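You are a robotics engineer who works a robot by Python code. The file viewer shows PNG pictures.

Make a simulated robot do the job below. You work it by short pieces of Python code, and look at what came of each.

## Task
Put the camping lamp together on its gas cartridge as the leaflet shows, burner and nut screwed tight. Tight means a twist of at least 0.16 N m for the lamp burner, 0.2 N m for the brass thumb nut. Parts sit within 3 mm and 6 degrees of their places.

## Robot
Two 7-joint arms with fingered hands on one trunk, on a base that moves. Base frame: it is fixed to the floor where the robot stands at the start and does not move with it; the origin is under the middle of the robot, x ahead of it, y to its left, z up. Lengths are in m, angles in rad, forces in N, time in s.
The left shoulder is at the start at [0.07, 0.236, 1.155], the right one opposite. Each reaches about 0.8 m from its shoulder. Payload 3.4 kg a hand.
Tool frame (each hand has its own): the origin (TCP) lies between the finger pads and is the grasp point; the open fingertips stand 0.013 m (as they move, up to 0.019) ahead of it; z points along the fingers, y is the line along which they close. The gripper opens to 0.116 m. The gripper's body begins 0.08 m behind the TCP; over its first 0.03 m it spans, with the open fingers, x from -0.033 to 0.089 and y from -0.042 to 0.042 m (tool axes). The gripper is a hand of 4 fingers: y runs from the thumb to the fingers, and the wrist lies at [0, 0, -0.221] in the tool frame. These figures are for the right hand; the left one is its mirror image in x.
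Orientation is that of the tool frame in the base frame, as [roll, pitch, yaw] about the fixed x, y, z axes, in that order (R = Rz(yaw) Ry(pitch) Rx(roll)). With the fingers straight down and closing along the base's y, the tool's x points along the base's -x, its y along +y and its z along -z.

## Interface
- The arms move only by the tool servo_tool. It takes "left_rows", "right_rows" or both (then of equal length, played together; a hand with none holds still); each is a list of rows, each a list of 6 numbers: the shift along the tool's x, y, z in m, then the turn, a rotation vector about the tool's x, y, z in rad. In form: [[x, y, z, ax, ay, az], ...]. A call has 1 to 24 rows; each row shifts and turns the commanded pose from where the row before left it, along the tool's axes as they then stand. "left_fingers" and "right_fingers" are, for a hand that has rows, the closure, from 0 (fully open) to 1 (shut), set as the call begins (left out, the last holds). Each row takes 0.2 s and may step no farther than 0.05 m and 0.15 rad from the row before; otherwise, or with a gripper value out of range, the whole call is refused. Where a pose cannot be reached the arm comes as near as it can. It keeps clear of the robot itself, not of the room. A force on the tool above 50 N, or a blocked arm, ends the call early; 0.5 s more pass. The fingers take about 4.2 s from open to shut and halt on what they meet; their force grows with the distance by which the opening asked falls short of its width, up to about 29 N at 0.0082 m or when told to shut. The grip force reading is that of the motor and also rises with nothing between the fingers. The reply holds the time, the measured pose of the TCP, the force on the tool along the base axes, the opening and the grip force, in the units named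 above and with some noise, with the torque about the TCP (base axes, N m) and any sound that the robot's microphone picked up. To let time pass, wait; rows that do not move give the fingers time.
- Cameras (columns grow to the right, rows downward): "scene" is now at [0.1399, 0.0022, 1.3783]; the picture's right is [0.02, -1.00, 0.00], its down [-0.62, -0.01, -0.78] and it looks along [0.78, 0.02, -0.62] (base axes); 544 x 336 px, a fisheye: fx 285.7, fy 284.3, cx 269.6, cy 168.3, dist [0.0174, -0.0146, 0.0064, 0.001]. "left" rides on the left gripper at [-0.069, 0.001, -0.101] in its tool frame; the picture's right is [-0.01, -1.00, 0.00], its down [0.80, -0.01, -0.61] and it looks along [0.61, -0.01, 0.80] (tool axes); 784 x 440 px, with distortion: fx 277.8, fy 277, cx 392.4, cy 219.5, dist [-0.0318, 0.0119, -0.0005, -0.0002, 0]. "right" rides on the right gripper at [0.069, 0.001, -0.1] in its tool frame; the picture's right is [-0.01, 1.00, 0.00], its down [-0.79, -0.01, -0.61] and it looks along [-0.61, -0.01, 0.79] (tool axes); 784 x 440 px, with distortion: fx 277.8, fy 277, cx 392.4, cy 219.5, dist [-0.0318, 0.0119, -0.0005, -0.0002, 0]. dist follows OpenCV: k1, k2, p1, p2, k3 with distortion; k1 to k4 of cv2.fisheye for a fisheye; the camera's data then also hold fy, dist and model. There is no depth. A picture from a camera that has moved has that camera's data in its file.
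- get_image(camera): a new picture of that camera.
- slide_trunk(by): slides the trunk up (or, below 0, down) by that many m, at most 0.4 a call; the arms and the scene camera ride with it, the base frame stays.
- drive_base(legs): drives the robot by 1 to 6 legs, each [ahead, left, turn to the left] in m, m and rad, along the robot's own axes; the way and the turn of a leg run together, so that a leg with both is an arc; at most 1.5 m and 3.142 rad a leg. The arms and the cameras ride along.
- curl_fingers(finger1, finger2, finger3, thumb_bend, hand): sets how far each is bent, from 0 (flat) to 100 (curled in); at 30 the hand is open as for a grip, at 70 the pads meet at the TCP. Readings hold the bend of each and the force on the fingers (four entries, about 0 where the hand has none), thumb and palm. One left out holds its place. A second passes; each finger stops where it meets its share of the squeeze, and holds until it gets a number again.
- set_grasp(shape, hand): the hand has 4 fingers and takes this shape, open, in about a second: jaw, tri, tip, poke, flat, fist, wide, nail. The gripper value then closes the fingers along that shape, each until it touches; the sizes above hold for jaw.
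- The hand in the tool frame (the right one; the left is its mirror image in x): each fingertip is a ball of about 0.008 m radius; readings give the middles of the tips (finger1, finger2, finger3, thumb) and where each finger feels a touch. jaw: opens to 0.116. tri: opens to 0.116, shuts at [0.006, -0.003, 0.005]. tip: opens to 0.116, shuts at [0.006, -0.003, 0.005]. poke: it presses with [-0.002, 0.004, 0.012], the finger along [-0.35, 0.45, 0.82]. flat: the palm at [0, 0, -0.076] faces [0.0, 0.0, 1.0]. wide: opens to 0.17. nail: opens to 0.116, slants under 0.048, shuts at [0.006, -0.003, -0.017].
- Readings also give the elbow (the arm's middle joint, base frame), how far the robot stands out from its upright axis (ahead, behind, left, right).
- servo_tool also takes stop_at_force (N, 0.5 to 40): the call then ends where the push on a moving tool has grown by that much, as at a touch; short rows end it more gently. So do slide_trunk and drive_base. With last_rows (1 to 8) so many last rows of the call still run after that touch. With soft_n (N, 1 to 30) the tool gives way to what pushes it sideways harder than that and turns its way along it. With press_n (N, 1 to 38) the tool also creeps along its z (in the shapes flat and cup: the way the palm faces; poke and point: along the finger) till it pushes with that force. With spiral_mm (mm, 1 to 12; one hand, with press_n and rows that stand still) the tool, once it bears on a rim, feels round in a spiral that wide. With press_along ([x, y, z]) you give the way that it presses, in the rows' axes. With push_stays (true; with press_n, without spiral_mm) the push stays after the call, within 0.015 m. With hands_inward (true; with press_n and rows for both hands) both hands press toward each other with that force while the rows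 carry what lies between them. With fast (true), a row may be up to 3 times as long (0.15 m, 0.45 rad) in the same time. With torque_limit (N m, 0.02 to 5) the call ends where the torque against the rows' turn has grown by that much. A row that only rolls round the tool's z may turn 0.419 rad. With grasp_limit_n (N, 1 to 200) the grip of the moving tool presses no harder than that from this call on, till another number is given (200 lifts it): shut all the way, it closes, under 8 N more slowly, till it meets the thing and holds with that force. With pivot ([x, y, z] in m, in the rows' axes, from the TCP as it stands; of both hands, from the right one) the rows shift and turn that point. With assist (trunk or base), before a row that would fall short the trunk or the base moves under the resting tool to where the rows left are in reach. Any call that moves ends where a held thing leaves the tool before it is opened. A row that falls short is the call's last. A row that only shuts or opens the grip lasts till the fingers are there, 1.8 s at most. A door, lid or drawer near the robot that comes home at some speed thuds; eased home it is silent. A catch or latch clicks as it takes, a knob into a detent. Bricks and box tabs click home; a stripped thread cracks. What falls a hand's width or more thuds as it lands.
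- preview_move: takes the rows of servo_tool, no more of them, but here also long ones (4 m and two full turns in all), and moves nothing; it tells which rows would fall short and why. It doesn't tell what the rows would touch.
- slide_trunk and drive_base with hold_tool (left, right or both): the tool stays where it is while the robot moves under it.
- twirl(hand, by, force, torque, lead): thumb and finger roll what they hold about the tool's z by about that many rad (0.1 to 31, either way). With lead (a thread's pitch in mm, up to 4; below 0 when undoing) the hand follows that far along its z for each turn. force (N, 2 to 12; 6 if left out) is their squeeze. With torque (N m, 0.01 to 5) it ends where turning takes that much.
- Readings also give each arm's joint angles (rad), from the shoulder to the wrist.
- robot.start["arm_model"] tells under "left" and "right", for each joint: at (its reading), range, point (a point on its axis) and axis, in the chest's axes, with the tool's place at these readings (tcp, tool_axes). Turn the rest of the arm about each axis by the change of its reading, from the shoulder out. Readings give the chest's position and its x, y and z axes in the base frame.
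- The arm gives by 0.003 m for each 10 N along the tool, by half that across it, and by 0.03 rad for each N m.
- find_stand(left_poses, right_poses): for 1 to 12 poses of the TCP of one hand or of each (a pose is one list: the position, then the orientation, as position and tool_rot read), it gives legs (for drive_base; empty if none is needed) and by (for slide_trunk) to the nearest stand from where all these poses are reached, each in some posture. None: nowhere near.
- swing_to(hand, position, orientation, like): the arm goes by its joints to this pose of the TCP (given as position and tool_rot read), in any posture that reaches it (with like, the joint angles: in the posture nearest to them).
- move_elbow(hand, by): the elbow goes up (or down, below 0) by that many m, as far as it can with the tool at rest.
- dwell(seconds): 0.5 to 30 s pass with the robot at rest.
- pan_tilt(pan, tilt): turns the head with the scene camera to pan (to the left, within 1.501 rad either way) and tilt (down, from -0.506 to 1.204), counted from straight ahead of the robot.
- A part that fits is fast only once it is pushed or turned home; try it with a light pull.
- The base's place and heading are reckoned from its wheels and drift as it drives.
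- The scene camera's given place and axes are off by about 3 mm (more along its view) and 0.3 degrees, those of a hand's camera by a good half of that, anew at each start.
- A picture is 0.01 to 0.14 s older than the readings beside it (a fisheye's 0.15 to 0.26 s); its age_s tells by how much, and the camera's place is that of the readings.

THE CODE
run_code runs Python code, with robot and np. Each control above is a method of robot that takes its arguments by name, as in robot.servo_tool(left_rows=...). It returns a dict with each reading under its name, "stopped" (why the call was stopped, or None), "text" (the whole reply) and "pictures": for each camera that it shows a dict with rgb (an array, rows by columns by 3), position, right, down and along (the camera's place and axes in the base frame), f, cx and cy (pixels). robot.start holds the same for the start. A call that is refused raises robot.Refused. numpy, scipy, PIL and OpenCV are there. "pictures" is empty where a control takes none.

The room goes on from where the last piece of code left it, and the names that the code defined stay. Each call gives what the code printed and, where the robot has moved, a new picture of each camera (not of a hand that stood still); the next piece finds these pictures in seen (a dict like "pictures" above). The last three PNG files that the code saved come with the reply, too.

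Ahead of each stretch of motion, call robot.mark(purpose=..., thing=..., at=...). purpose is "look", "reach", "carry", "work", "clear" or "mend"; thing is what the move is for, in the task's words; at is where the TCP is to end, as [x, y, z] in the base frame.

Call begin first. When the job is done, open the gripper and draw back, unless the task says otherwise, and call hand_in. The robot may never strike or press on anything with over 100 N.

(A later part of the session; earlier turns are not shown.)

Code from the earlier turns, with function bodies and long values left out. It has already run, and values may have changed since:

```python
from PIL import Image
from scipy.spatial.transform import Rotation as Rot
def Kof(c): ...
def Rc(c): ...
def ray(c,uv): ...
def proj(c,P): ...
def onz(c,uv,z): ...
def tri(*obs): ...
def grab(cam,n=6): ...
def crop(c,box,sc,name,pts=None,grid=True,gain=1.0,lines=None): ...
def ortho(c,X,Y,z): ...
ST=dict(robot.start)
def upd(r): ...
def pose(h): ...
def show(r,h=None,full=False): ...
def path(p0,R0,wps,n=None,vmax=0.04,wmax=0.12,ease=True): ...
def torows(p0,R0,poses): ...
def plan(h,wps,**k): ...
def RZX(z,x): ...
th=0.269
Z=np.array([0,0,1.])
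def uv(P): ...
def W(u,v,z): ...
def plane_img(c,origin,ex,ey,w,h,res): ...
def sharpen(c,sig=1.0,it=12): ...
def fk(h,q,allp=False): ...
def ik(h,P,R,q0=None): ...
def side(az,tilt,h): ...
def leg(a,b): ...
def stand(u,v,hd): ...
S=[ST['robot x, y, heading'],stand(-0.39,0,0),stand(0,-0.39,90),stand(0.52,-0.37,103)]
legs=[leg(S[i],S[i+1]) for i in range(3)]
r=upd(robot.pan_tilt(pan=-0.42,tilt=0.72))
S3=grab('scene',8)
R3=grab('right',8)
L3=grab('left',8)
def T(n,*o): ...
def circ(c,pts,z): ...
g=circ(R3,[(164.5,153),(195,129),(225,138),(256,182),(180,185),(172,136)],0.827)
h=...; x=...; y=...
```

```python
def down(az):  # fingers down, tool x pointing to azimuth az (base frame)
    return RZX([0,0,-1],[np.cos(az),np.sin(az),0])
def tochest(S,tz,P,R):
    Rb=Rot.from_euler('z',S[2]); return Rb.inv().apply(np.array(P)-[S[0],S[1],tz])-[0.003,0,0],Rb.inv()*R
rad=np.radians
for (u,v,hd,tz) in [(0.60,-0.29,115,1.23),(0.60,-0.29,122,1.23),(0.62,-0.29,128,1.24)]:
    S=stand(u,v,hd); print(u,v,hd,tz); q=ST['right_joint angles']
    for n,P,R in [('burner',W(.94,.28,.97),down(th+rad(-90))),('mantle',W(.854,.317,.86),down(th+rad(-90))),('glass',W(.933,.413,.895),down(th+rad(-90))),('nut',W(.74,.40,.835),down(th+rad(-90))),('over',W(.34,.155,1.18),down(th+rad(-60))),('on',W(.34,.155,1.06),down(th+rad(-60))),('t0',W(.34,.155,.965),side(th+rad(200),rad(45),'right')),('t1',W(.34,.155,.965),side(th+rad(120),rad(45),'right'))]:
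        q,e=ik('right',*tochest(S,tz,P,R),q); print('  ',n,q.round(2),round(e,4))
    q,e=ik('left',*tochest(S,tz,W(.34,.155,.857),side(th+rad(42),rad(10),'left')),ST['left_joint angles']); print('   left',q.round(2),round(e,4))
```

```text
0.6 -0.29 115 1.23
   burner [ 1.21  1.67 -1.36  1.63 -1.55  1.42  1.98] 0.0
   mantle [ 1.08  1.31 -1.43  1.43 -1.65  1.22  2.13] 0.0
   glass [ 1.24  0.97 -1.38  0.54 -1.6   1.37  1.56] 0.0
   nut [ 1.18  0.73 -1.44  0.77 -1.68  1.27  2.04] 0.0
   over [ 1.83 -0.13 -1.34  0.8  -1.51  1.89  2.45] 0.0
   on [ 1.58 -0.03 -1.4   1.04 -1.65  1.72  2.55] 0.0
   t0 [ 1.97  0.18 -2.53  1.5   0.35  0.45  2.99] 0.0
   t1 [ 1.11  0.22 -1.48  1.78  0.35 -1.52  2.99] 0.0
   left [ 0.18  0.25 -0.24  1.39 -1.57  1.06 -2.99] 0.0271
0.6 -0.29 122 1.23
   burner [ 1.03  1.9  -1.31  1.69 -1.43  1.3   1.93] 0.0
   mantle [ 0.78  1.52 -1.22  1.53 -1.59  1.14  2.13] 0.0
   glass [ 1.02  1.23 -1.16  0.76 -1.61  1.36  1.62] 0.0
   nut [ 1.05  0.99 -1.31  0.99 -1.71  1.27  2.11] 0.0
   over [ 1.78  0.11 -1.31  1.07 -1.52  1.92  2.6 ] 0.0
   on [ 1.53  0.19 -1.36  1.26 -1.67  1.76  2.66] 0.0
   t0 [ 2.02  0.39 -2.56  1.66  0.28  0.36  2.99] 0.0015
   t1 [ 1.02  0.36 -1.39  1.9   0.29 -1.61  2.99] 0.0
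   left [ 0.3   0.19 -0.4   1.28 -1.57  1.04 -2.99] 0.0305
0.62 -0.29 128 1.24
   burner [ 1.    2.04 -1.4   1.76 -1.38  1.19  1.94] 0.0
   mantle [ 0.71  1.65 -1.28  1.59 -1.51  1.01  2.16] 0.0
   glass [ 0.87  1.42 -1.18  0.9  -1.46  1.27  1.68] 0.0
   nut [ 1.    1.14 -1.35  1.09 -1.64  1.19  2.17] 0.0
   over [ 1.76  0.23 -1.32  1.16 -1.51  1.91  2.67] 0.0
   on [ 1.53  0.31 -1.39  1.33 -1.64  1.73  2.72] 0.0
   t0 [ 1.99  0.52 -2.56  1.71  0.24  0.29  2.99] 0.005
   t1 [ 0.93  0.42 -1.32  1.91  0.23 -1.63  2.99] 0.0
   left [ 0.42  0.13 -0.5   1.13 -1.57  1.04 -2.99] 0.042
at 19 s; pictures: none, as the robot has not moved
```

```python
def lean(beta,g):
    e=np.array([np.cos(beta),np.sin(beta),0]); return RZX(-np.sin(g)*e-np.cos(g)*Z,np.cos(g)*e-np.sin(g)*Z)
for (u,v,hd,tz) in [(0.58,-0.295,122,1.23)]:
    S=stand(u,v,hd); q=ST['right_joint angles']
    for n,P,R in [('glass',W(.933,.413,.895),down(th+rad(-90))),('t0',W(.34,.155,.965),lean(th+rad(40),rad(30))),('t1',W(.34,.155,.965),lean(th+rad(0),rad(30))),('t2',W(.34,.155,.965),lean(th+rad(-40),rad(30)))]:
        q,e=ik('right',*tochest(S,tz,P,R),q); print('  ',n,q.round(2),round(e,4))
    for al in (50,60,70,80,90):
      for tl in (5,10):
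        q,e=ik('left',*tochest(S,tz,W(.34,.155,.857),side(th+rad(al),rad(tl),'left')),ST['left_joint angles']); print('   left',al,tl,q.round(2),round(e,4))
g=circ(L3,[(295,162),(305,169),(335,173.5),(350,169),(362,160),(369,148)],0.824);print(g,uv(g[0]))
for z in (0.87,0.875,0.88): print(circ(L3,[(275,114),(280,131),(295,143),(315,147.5),(340,143),(358,132),(368,112)],z))
for f in ((317.5,192.5),(386,123)):
    d=uv(onz(L3,f,0.823))-uv(g[0]); print(np.hypot(*d[:2]),np.degrees(np.arctan2(d[1],d[0])))
```

```text
glass [ 1.04  1.18 -1.14  0.6  -1.63  1.38  1.51] 0.0
   t0 [ 1.14  0.53 -1.18  1.45 -1.55  1.34  0.67] 0.0
   t1 [ 1.02  0.63 -1.14  1.81 -2.    1.22  1.61] 0.0
   t2 [ 0.82  0.42 -1.    1.91 -2.57  1.57  2.36] 0.0
   left 50 5 [ 0.19  0.16 -0.41  1.37 -1.57  0.86 -2.99] 0.033
   left 50 10 [ 0.22  0.19 -0.45  1.36 -1.57  0.85 -2.99] 0.0194
   left 60 5 [ 1.03  0.48 -2.01  1.31 -1.95 -0.66 -1.58] 0.0
   left 60 10 [ 1.02  0.53 -1.92  1.38 -2.   -0.49 -1.59] 0.0
   left 70 5 [ 0.84  0.53 -1.76  1.42 -1.74 -0.55 -1.96] 0.0
   left 70 10 [ 0.81  0.57 -1.67  1.49 -1.63 -0.4  -2.1 ] 0.0
   left 80 5 [ 0.64  0.52 -1.54  1.48 -1.49 -0.55 -2.36] 0.0
   left 80 10 [ 0.6   0.54 -1.45  1.55 -1.27 -0.43 -2.61] 0.0
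   left 90 5 [ 0.53  0.45 -1.46  1.5  -1.29 -0.68 -2.64] 0.0
   left 90 10 [ 0.58  0.48 -1.48  1.58 -1.06 -0.66 -2.81] 0.0
(array([ 0.6998, -0.009 ,  0.824 ]), 0.0539, 0.0004) [0.3377 0.1497 0.824 ]
(array([ 0.7023, -0.0032,  0.87  ]), 0.0544, 0.0002)
(array([ 0.7009, -0.0082,  0.875 ]), 0.0533, 0.0002)
(array([ 0.6996, -0.0131,  0.88  ]), 0.0522, 0.0002)
0.07920652713740048 -144.91656934283475
0.0790645411766972 -27.40871477776172
at 19 s; pictures: none, as the robot has not moved
```

```python
robot.mark(purpose="reach",thing="lamp burner",at=W(0.506,0.171,1.12).tolist())
r=upd(robot.drive_base(legs=[leg(ST['robot x, y, heading'],stand(0.59,-0.295,122))])); print(r['stopped'])
r=upd(robot.slide_trunk(by=0.075)); show(r); x,y,h=r['robot x, y, heading']; print(uv([x,y,0]),np.degrees(h-th),r['chest position'])
r=upd(robot.pan_tilt(pan=-0.42,tilt=0.80))
S4=grab('scene',8);R4=grab('right',8);L4=grab('left',8); crop(S4,(0,0,544,336),3,'a.png')
```

```text
None
t 21.7 stopped None
  left {'position': [0.6573, -0.251, 1.0849], 'tool_rot': [-3.134, 1.051, -1.868], 'contact_force': [0.0, 0.2, 0.2], 'wrist_torque': [0.0, 0.03, 0.03], 'finger_gap': 0.116, 'grip_force': 0.0, 'finger forces': [0.0, 0.0, 0.1, 0.0, 0.1, 0.1], 'joint angles': [1.15, 1.813, -1.309, 2.426, -0.756, 0.588, -2.608]}
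  right {'position': [0.8545, 0.0536, 1.1207], 'tool_rot': [-3.139, -0.002, -0.738], 'contact_force': [0.0, -0.5, -0.3], 'wrist_torque': [0.01, -0.02, -0.02], 'finger_gap': 0.1158, 'grip_force': 0.0, 'finger forces': [0.1, 0.1, 0.0, 0.0, 0.0, 0.1], 'joint angles': [1.44, 0.759, -1.049, 1.866, -1.536, 2.011, 2.66]}
[ 0.5899 -0.2967  0.    ] 122.26919348091766 [1.0592, -0.371, 1.2269]
at 23 s; pictures: scene, right, left, a.png
```

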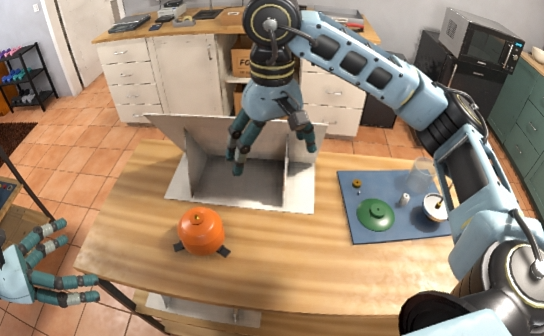

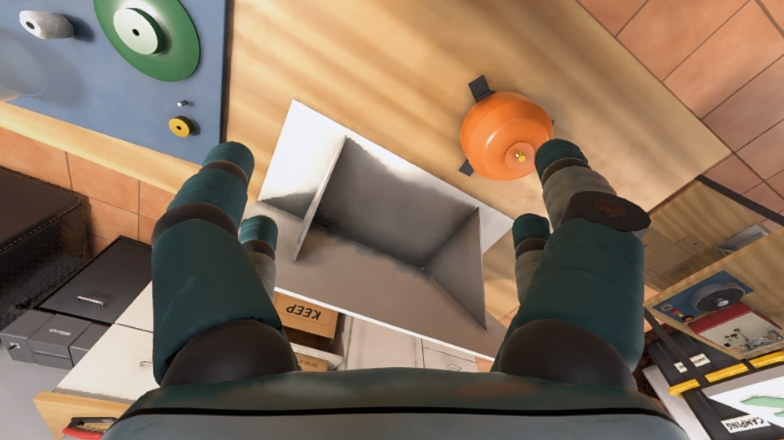

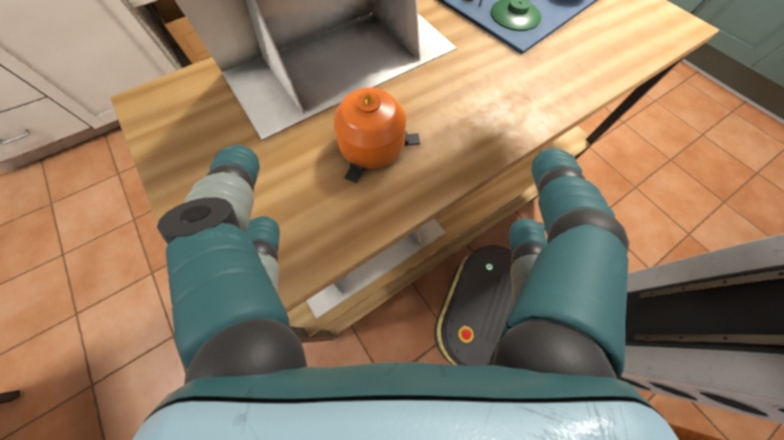

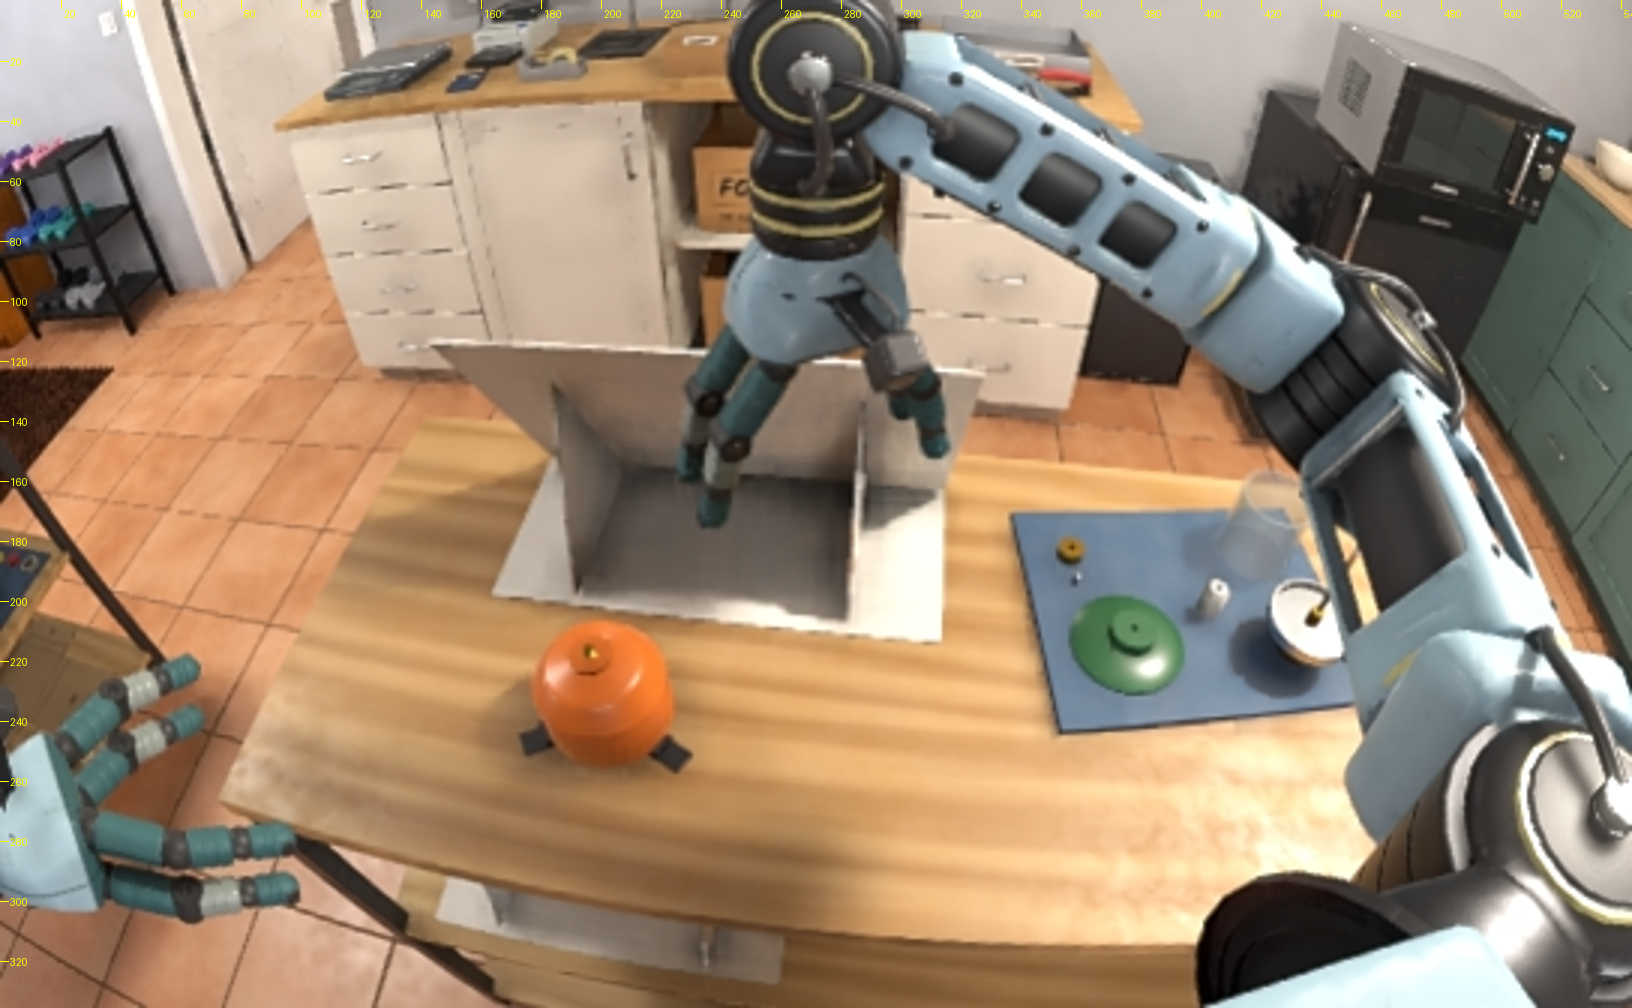

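```python
def multi(items,name):
    ims=[crop(*it[:3],'/tmp/t.png',**(it[3] if len(it)>3 else {})) for it in items]
    o=Image.new('RGB',(sum(i.width for i in ims)+6*len(ims),max(i.height for i in ims))); x=0
    for i in ims: o.paste(i,(x,0)); x+=i.width+6
    o.save(name)
multi([(R4,(450,65,565,190),7),(L4,(325,80,425,190),7)],'a.png')
crop(R4,(0,0,240,170),6,'b.png')
multi([(S4,(168,200,236,262),8),(S4,(333,150,453,250),8)],'c.png')
```

```text
at 23 s; pictures: b.png, t.png, c.png
```

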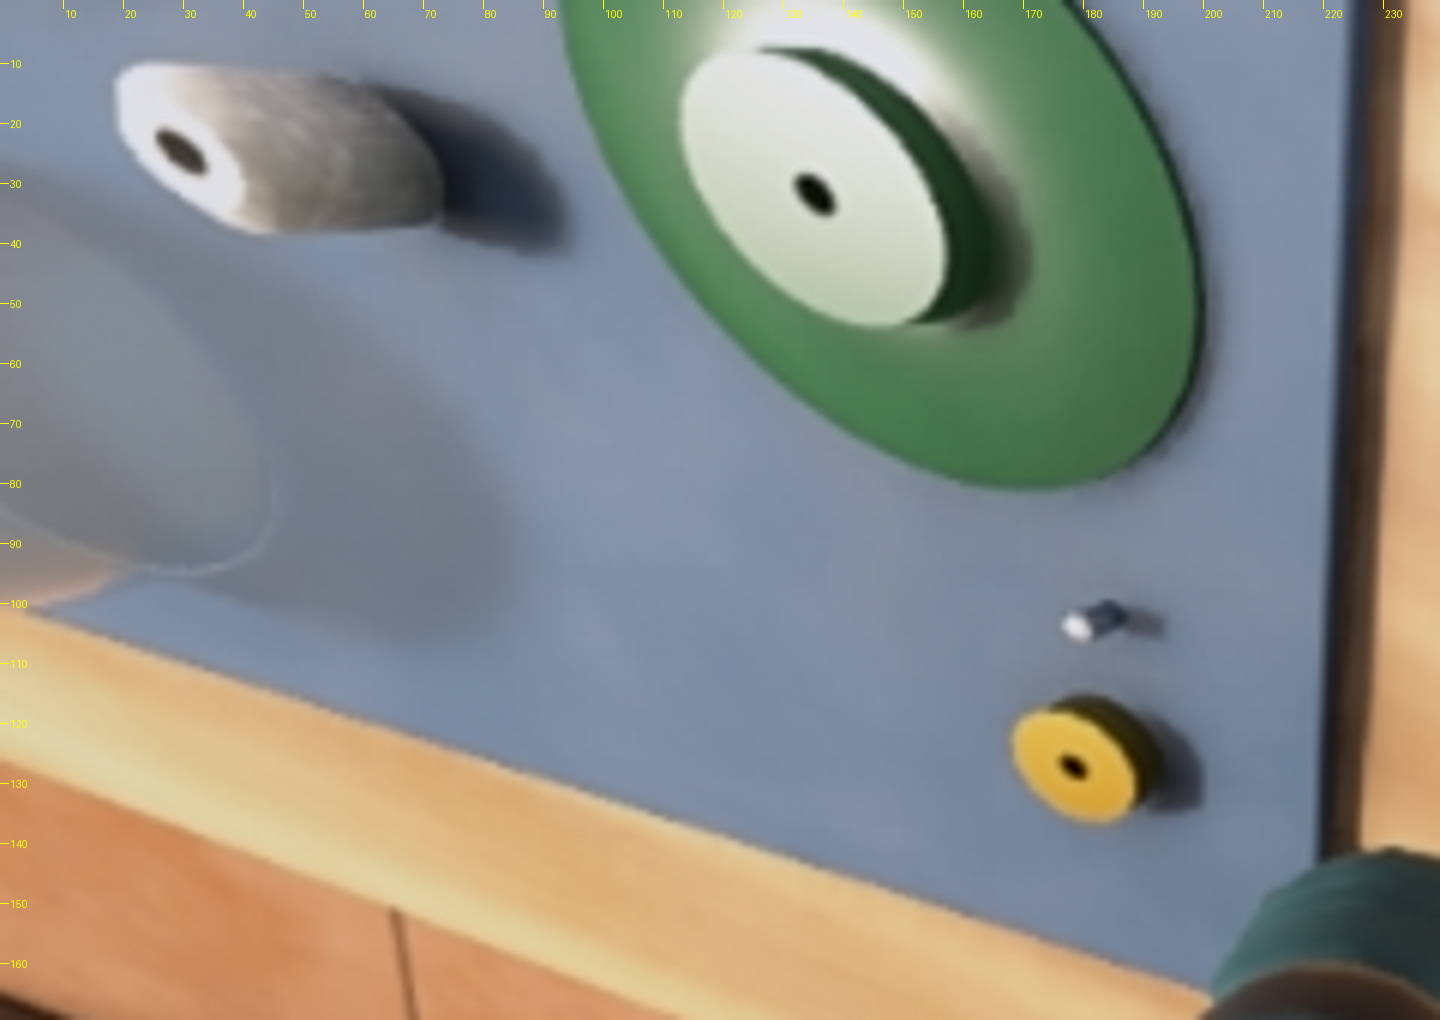

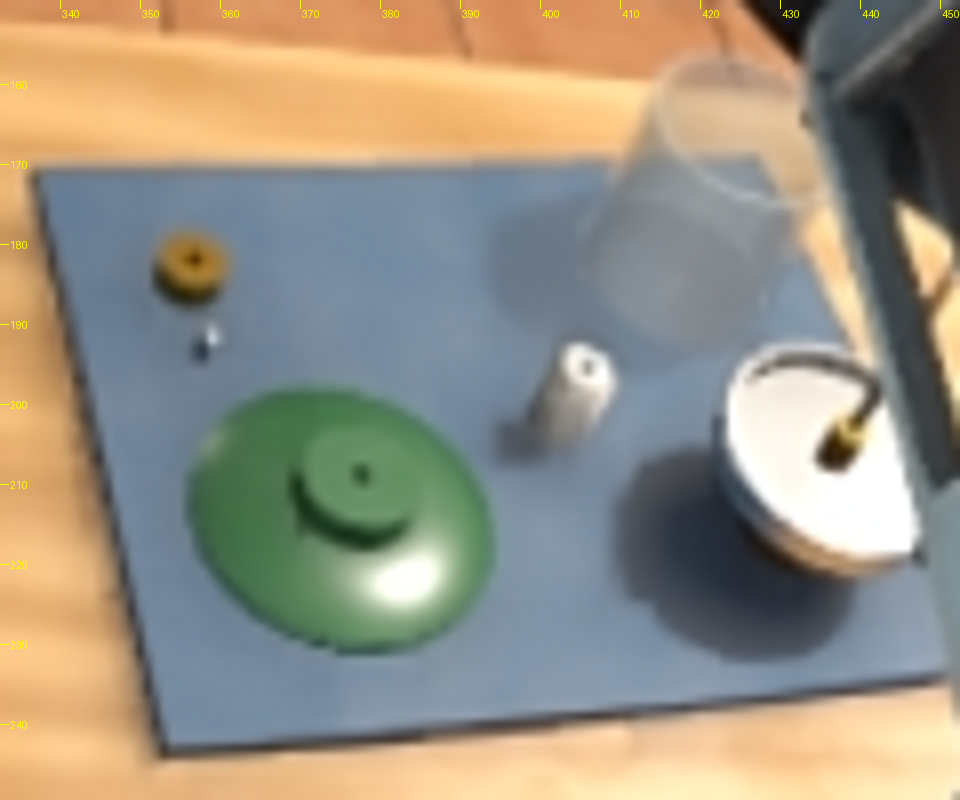

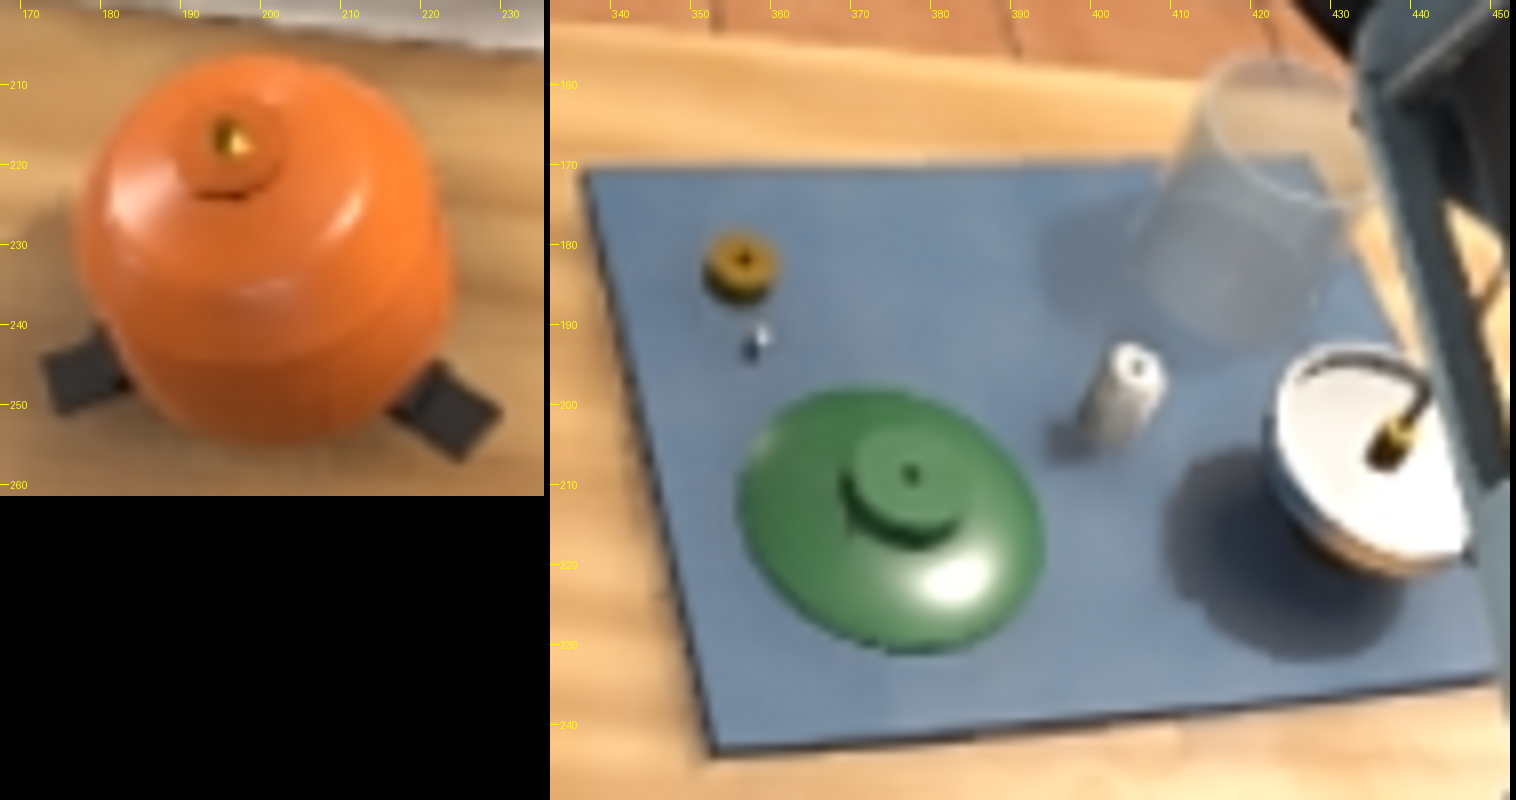

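```python
import io
class _B(io.BytesIO): name='x.bmp'
def multi(items,name):
    ims=[crop(*it[:3],'/tmp/t.bmp',**(it[3] if len(it)>3 else {})) for it in items]
    o=Image.new('RGB',(sum(i.width for i in ims)+6*len(ims),max(i.height for i in ims))); x=0
    for i in ims: o.paste(i,(x,0)); x+=i.width+6
    o.save(name)
multi([(R4,(450,65,565,190),7),(L4,(325,80,425,190),7)],'a.png')
T('nut',(S4,(356.8,181.8)),(R4,(178.4,127.2)))
T('hood',(S4,(377.6,208.7)),(R4,(135.3,31.8)))
T('mantle',(S4,(405.8,195.2)),(R4,(29.7,24.8)))
T('matNL',(S4,(353,242.5)),(L4,(521,49)))
T('stand',(S4,(313,212.5)),(R4,(293,98)),(L4,(456,47)))
T('valve',(S4,(196,216)),(R4,(521.5,158)),(L4,(367,96.5)))
for z in (0.849,0.853): print('knob',circ(R4,[(112.7,20),(125,8),(145,18),(157.2,42),(145,53.7),(125,44.5)],z))
print('hoodrim',circ(R4,[(93,5),(110,39.5),(140,70),(170,81),(190,74),(199.5,50),(190,17)],0.826))
for z in (0.834,0.837): print('nut',circ(R4,[(167.8,124),(174,117.7),(183,121.5),(189,131),(183,136.6),(173,133)],z))
for z in (0.89,0.897): print('tube',onz(S4,(438.8,203.2),z),uv(onz(S4,(438.8,203.2),z)))
```

```text
nut [1.008  0.2976 0.863 ] [0.7163 0.3632 0.863 ] [0.0017, 0.0017]
hood [1.0796 0.2202 0.8707] [0.7648 0.2697 0.8707] [0.0015, 0.0015]
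mantle [1.149  0.2888 0.8784] [0.85   0.3173 0.8784] [0.0018, 0.0018]
matNL [1.0465 0.1287 0.8236] [0.7085 0.1902 0.8236] [0.0025, 0.0025]
stand [0.9247 0.1744 0.8224] [0.6032 0.2666 0.8224] [0.0072, 0.0032, 0.0044]
valve [ 0.698  -0.0079  0.9183] [0.3363 0.1512 0.9183] [0.0052, 0.0019, 0.0038]
knob (array([1.089, 0.232, 0.849]), 0.0217, 0.0004)
knob (array([1.0871, 0.2296, 0.853 ]), 0.0215, 0.0004)
hoodrim (array([1.0898, 0.2309, 0.826 ]), 0.0554, 0.0006)
nut (array([1.0152, 0.3194, 0.834 ]), 0.0137, 0.0003)
nut (array([1.0143, 0.317 , 0.837 ]), 0.0136, 0.0003)
tube [1.2459 0.2885 0.89  ] [0.9432 0.2913 0.89  ]
tube [1.2426 0.2814 0.897 ] [0.9382 0.2854 0.897 ]
at 23 s; pictures: a.png
```

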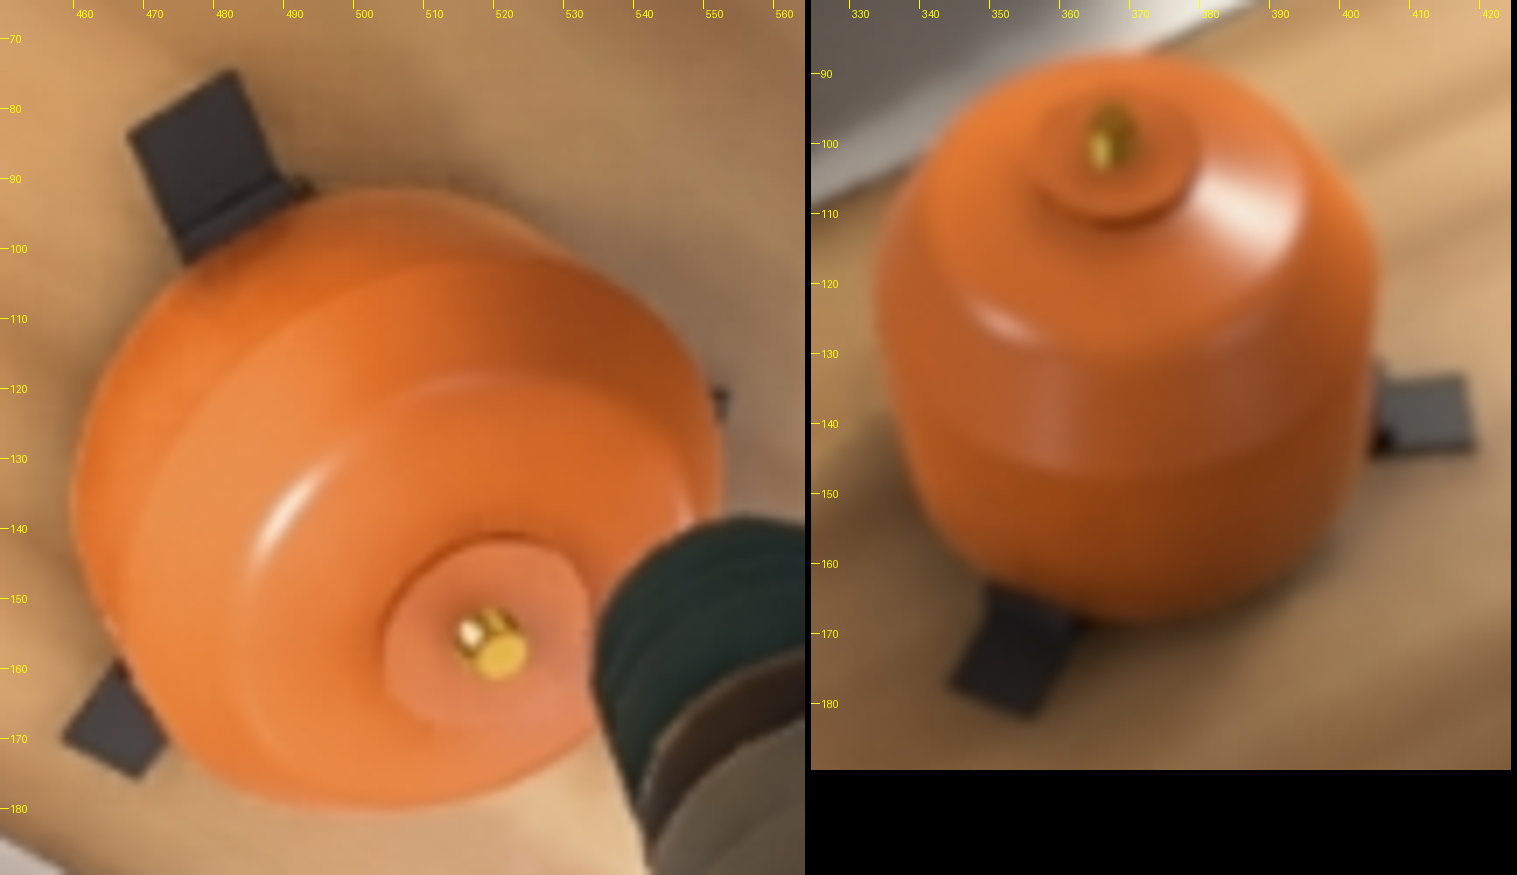

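```python
T('valve',(R4,(521.2,157.7)),(L4,(367.3,96.8)))
T('footA',(R4,(467.7,83.8)),(L4,(417.8,132.7)))
T('footB',(R4,(483.3,74.8)),(L4,(419.8,143)))
print(circ(L4,[(341,154),(349,163),(370,168.5),(385,165),(396,157),(402,147)],0.824))
print(circ(R4,[(459.7,137),(465,115),(475,103),(495,92.5),(508,91),(522,95.5)],0.824))
for z in (0.87,0.875): print(circ(R4,[(466,152),(470,133),(482,115),(500,104),(520,100.5),(540,106),(550,119),(553,131),(475,172),(500,180)],z))
CART=np.array([0.699,-0.008,0]); 
al=th+rad(80); Rlg=side(al,rad(7),'left'); zl=Rlg.apply([0,0,1])
plg=CART+[0,0,0.857]-0.004*zl; plpre=plg-0.085*zl+[0,0,0.005]
BUR=np.array([1.245,0.279,0])
prr=BUR+[0,0,1.075]; Rrr=down(th+rad(90))
def two(lw,rw,n=None,**k):
    if n is None: n=max(len(plan('left',lw,**k)),len(plan('right',rw,**k)))
    return plan('left',lw,n=n,**k),plan('right',rw,n=n,**k)
lr,rr=two([(plpre,Rlg)],[(prr,Rrr)],n=21)
print(np.abs(np.array(rr)).max(0)); print(robot.preview_move(left_rows=lr,right_rows=rr)['text'])
print(robot.preview_move(left_rows=plan('left',[(plpre,Rlg),(plg,Rlg)]))['text'])
```

```text
valve [ 0.698  -0.0104  0.9159] [0.3356 0.1487 0.9159] [0.001, 0.001]
footA [ 0.7789 -0.0134  0.8198] [0.4128 0.1244 0.8198] [0.0003, 0.0003]
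footB [ 0.7747 -0.0348  0.8203] [0.403  0.1049 0.8203] [0.0006, 0.0006]
(array([ 0.6968, -0.011 ,  0.824 ]), 0.0531, 0.0004)
(array([ 0.6992, -0.0089,  0.824 ]), 0.0535, 0.0002)
(array([ 0.6959, -0.0093,  0.87  ]), 0.0556, 0.0006)
(array([ 0.6989, -0.0091,  0.875 ]), 0.0549, 0.0006)
[0.0235 0.0212 0.0024 0.0001 0.0002 0.135 ]
every row is in reach
left fingertips at the last pose, as now bent (base frame): [[0.642, -0.095, 0.892], [0.642, -0.1, 0.854], [0.774, -0.087, 0.854], [0.773, -0.083, 0.892]]
right fingertips at the last pose, as now bent (base frame): [[1.304, 0.314, 1.07], [1.314, 0.277, 1.07], [1.187, 0.242, 1.07], [1.176, 0.279, 1.07]]
left hand would fall short: row 3, 4, 5, 6, 7, 8 (row 3: joint 7 at its end (1 is at the shoulder); short by 0.007 m and 0.017 rad; another posture of the arm reaches the last pose; with assist the robot looks for a place from which the rows are in reach)
left fingertips at the last pose, as now bent (base frame): [[0.633, -0.011, 0.877], [0.634, -0.016, 0.839], [0.765, -0.003, 0.839], [0.765, 0.002, 0.876]]
at 23 s; pictures: scene
```

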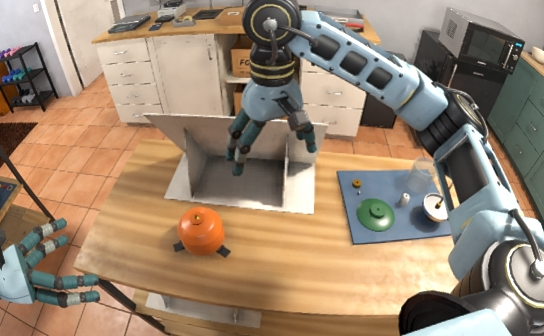

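```python
CART=np.array([0.698,-0.010,0])
for a_,tl in [(80,7),(75,7),(70,7),(80,4),(75,4),(90,4)]:
    Rlg=side(th+rad(a_),rad(tl),'left'); zl=Rlg.apply([0,0,1])
    plg=CART+[0,0,0.853]-0.004*zl; plpre=plg-0.085*zl+[0,0,0.005]
    rows=plan('left',[(plpre,Rlg)],n=21)+torows(plpre,Rlg,path(plpre,Rlg,[(plg,Rlg)],n=3))
    print(a_,tl,robot.preview_move(left_rows=rows)['text'].split('\n')[0])
    q=ST['left_joint angles']; S=ST['robot x, y, heading']; o=[]
    for P,R in path(*pose('left'),[(plpre,Rlg)],n=8)+[(plg,Rlg)]:
        q,e=ik('left',*tochest(S,1.227,P,R),q); o.append(q[4:].round(2).tolist())
    print('   ',o[1::2],o[-1])
```

```text
80 7 every row is in reach
    [[-0.82, 0.33, -2.67], [-1.15, -0.09, -2.57], [-1.38, -0.39, -2.52], [-1.53, -0.52, -2.43]] [-1.49, -0.47, -2.39]
75 7 left hand would fall short: row 19, 20, 21 (row 19: joint 7 at its end (1 is at the shoulder); short by 0.005 m and 0.017 rad; another posture of the arm reaches the last pose; with assist the robot looks for a place from which the rows are in reach)
    [[-0.79, 0.35, -2.7], [-0.77, 0.05, -2.99], [-1.2, 0.15, -2.99], [-1.57, 0.42, -2.99]] [-1.57, 0.31, -2.99]
70 7 left hand would fall short: row 19, 20, 21 (row 19: joint 7 at its end (1 is at the shoulder); short by 0.01 m and 0.017 rad; another posture of the arm reaches the last pose; with assist the robot looks for a place from which the rows are in reach)
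    [[-0.76, 0.38, -2.73], [-0.77, 0.14, -2.99], [-1.24, 0.34, -2.99], [-1.57, 0.59, -2.99]] [-1.57, 0.44, -2.99]
80 4 left hand would fall short: row 8 (row 8: joint 7 at its end (1 is at the shoulder); short by 0.012 m and 0.035 rad; another posture of the arm reaches the last pose; with assist the robot looks for a place from which the rows are in reach)
    [[-0.78, 0.32, -2.72], [-0.82, -0.01, -2.99], [-1.39, 0.22, -2.99], [-1.57, 0.24, -2.99]] [-1.57, 0.17, -2.99]
75 4 left hand would fall short: row 8, 9, 10, 11, 12 (row 8: joint 7 at its end (1 is at the shoulder); short by 0.011 m and 0.017 rad; another posture of the arm reaches the last pose; with assist the robot looks for a place from which the rows are in reach)
    [[-0.76, 0.35, -2.74], [-1.15, 0.14, -2.7], [-1.48, 0.49, -2.99], [-1.57, 0.43, -2.99]] [-1.57, 0.31, -2.99]
90 4 left hand would fall short: row 8, 9, 10 (row 8: the arm can't take that pose from this posture; short by 0.013 m and 0.035 rad; another posture of the arm reaches the last pose; with assist the robot looks for a place from which the rows are in reach)
    [[-0.86, 0.28, -2.63], [-1.11, -0.45, -2.51], [-1.07, -1.06, -2.47], [-1.03, -1.27, -2.41]] [-1.0, -1.06, -2.36]
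at 23 s; pictures: scene
```

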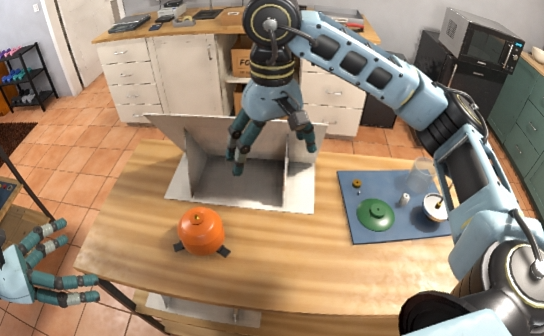

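```python
Rlg=side(th+rad(82),rad(7),'left'); zl=Rlg.apply([0,0,1])
plg=CART+[0,0,0.853]-0.004*zl; plpre=plg-0.085*zl+[0,0,0.005]
lr,rr=two([(plpre,Rlg)],[(prr,Rrr)],n=21)
t=robot.preview_move(left_rows=lr,right_rows=rr)['text']; print(t); assert t.startswith('every')
robot.mark(purpose="reach",thing="lamp burner and gas cartridge",at=prr.tolist())
upd(robot.set_grasp(shape='wide',hand='left')); r=upd(robot.set_grasp(shape='tip',hand='right')); print(r['right_fingertips'])
lr,rr=two([(plpre,Rlg)],[(prr,Rrr)],n=21)
r=upd(robot.servo_tool(left_rows=lr,right_rows=rr,left_fingers=0.2,right_fingers=0.72)); show(r,full=True)
S5=grab('scene',8);R5=grab('right',8);L5=grab('left',8)
```

```text
every row is in reach
left fingertips at the last pose, as now bent (base frame): [[0.643, -0.099, 0.888], [0.644, -0.103, 0.85], [0.775, -0.086, 0.85], [0.774, -0.082, 0.888]]
right fingertips at the last pose, as now bent (base frame): [[1.304, 0.314, 1.07], [1.314, 0.277, 1.07], [1.187, 0.242, 1.07], [1.176, 0.279, 1.07]]
[[0.0192, 0.0657, 0.0056], [-0.0186, 0.0663, 0.0044], [-0.0189, -0.0658, 0.0049], [0.0187, -0.0657, 0.0049]]
time_s: 29.3
left_position: [0.7106, -0.0971, 0.8678]
left_tool_rot: [3.136, 1.445, -1.445]
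left_contact_force: [-0.4, 0.2, -0.5]
left_wrist_torque: [0.04, -0.02, -0.01]
left_finger_gap: 0.1358
left_grip_force: 0.0
left_shape: wide
left_bend: [19.0, 19.0, 19.0, 31.0]
left_finger forces: [0.1, 0.0, 0.1, 0.1, 0.0, 0.0]
left_fingertips: [[-0.0193, 0.0759, -0.0019], [0.0198, 0.0762, -0.0011], [0.0188, -0.0757, -0.0013], [-0.0194, -0.0766, -0.0014]]
left_joint angles: [0.435, 0.819, -1.429, 1.834, -1.477, -0.552, -2.505]
left_elbow: [0.6592, -0.5707, 1.0425]
right_position: [1.2474, 0.2823, 1.0758]
right_tool_rot: [3.141, -0.003, 1.838]
right_contact_force: [-0.3, 0.4, 0.8]
right_wrist_torque: [0.03, -0.01, 0.01]
right_finger_gap: 0.0331
right_grip_force: 0.0
right_shape: tip
right_bend: [59.0, 59.0, 59.0, 59.0]
right_finger forces: [0.0, 0.0, 0.1, 0.0, 0.0, 0.1]
right_fingertips: [[0.0181, 0.0245, 0.0051], [-0.0196, 0.0243, 0.0054], [-0.0189, -0.0233, 0.0053], [0.019, -0.0237, 0.0043]]
right_joint angles: [1.21, 1.894, -1.117, 1.613, -1.457, 1.67, -1.257]
right_elbow: [1.3886, 0.0146, 1.2641]
left joints allow a turn about the tool's z of: [0.524, -5.411]
right joints allow a turn about the tool's z of: [4.189, -1.745]
trunk travel left (down, up): [-0.736, 0.204]
robot x, y, heading: [1.0615, -0.3723, 2.401]
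stands out: [0.506, 0.263, 0.482, 0.674]
chest position: [1.0618, -0.3706, 1.2297]
chest axes: [[-0.739, 0.6737, -0.0013], [-0.6737, -0.739, 0.0012], [-0.0002, 0.0018, 1.0]]
head pan, tilt: [-0.421, 0.798]
at 29 s; pictures: scene, right, left
```

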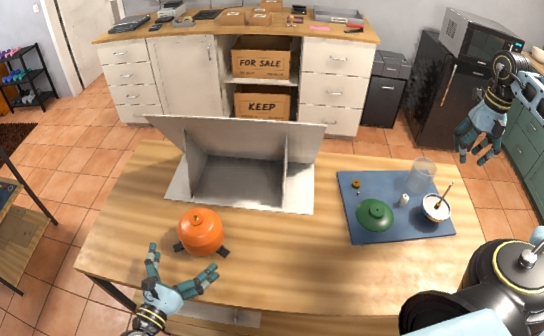

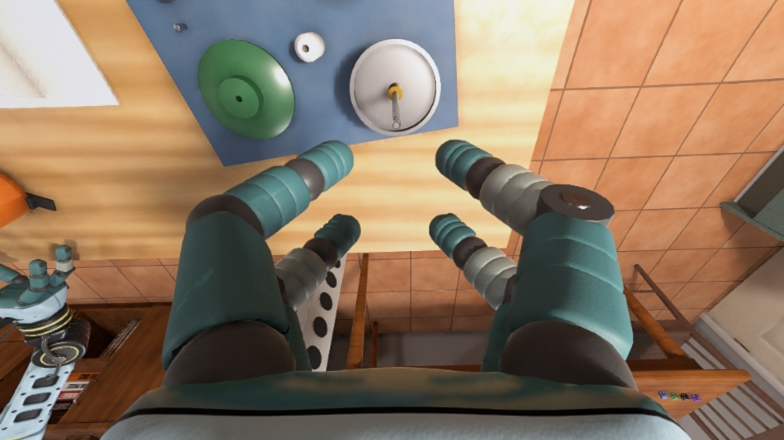

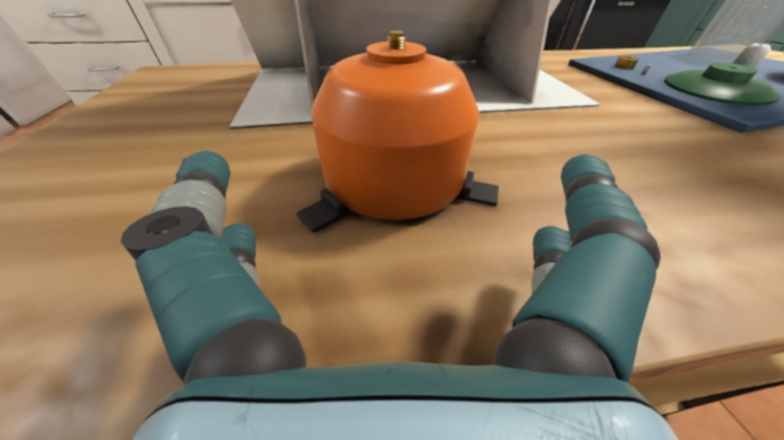

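```python
multi([(R5,(340,30,450,145),8),(S5,(405,150,465,230),10)],'a.png')
crop(L5,(290,20,510,240),5,'b.png')
crop(R5,(150,0,340,150),7,'c.png')
```

```text
at 29 s; pictures: a.png, b.png, c.png
```

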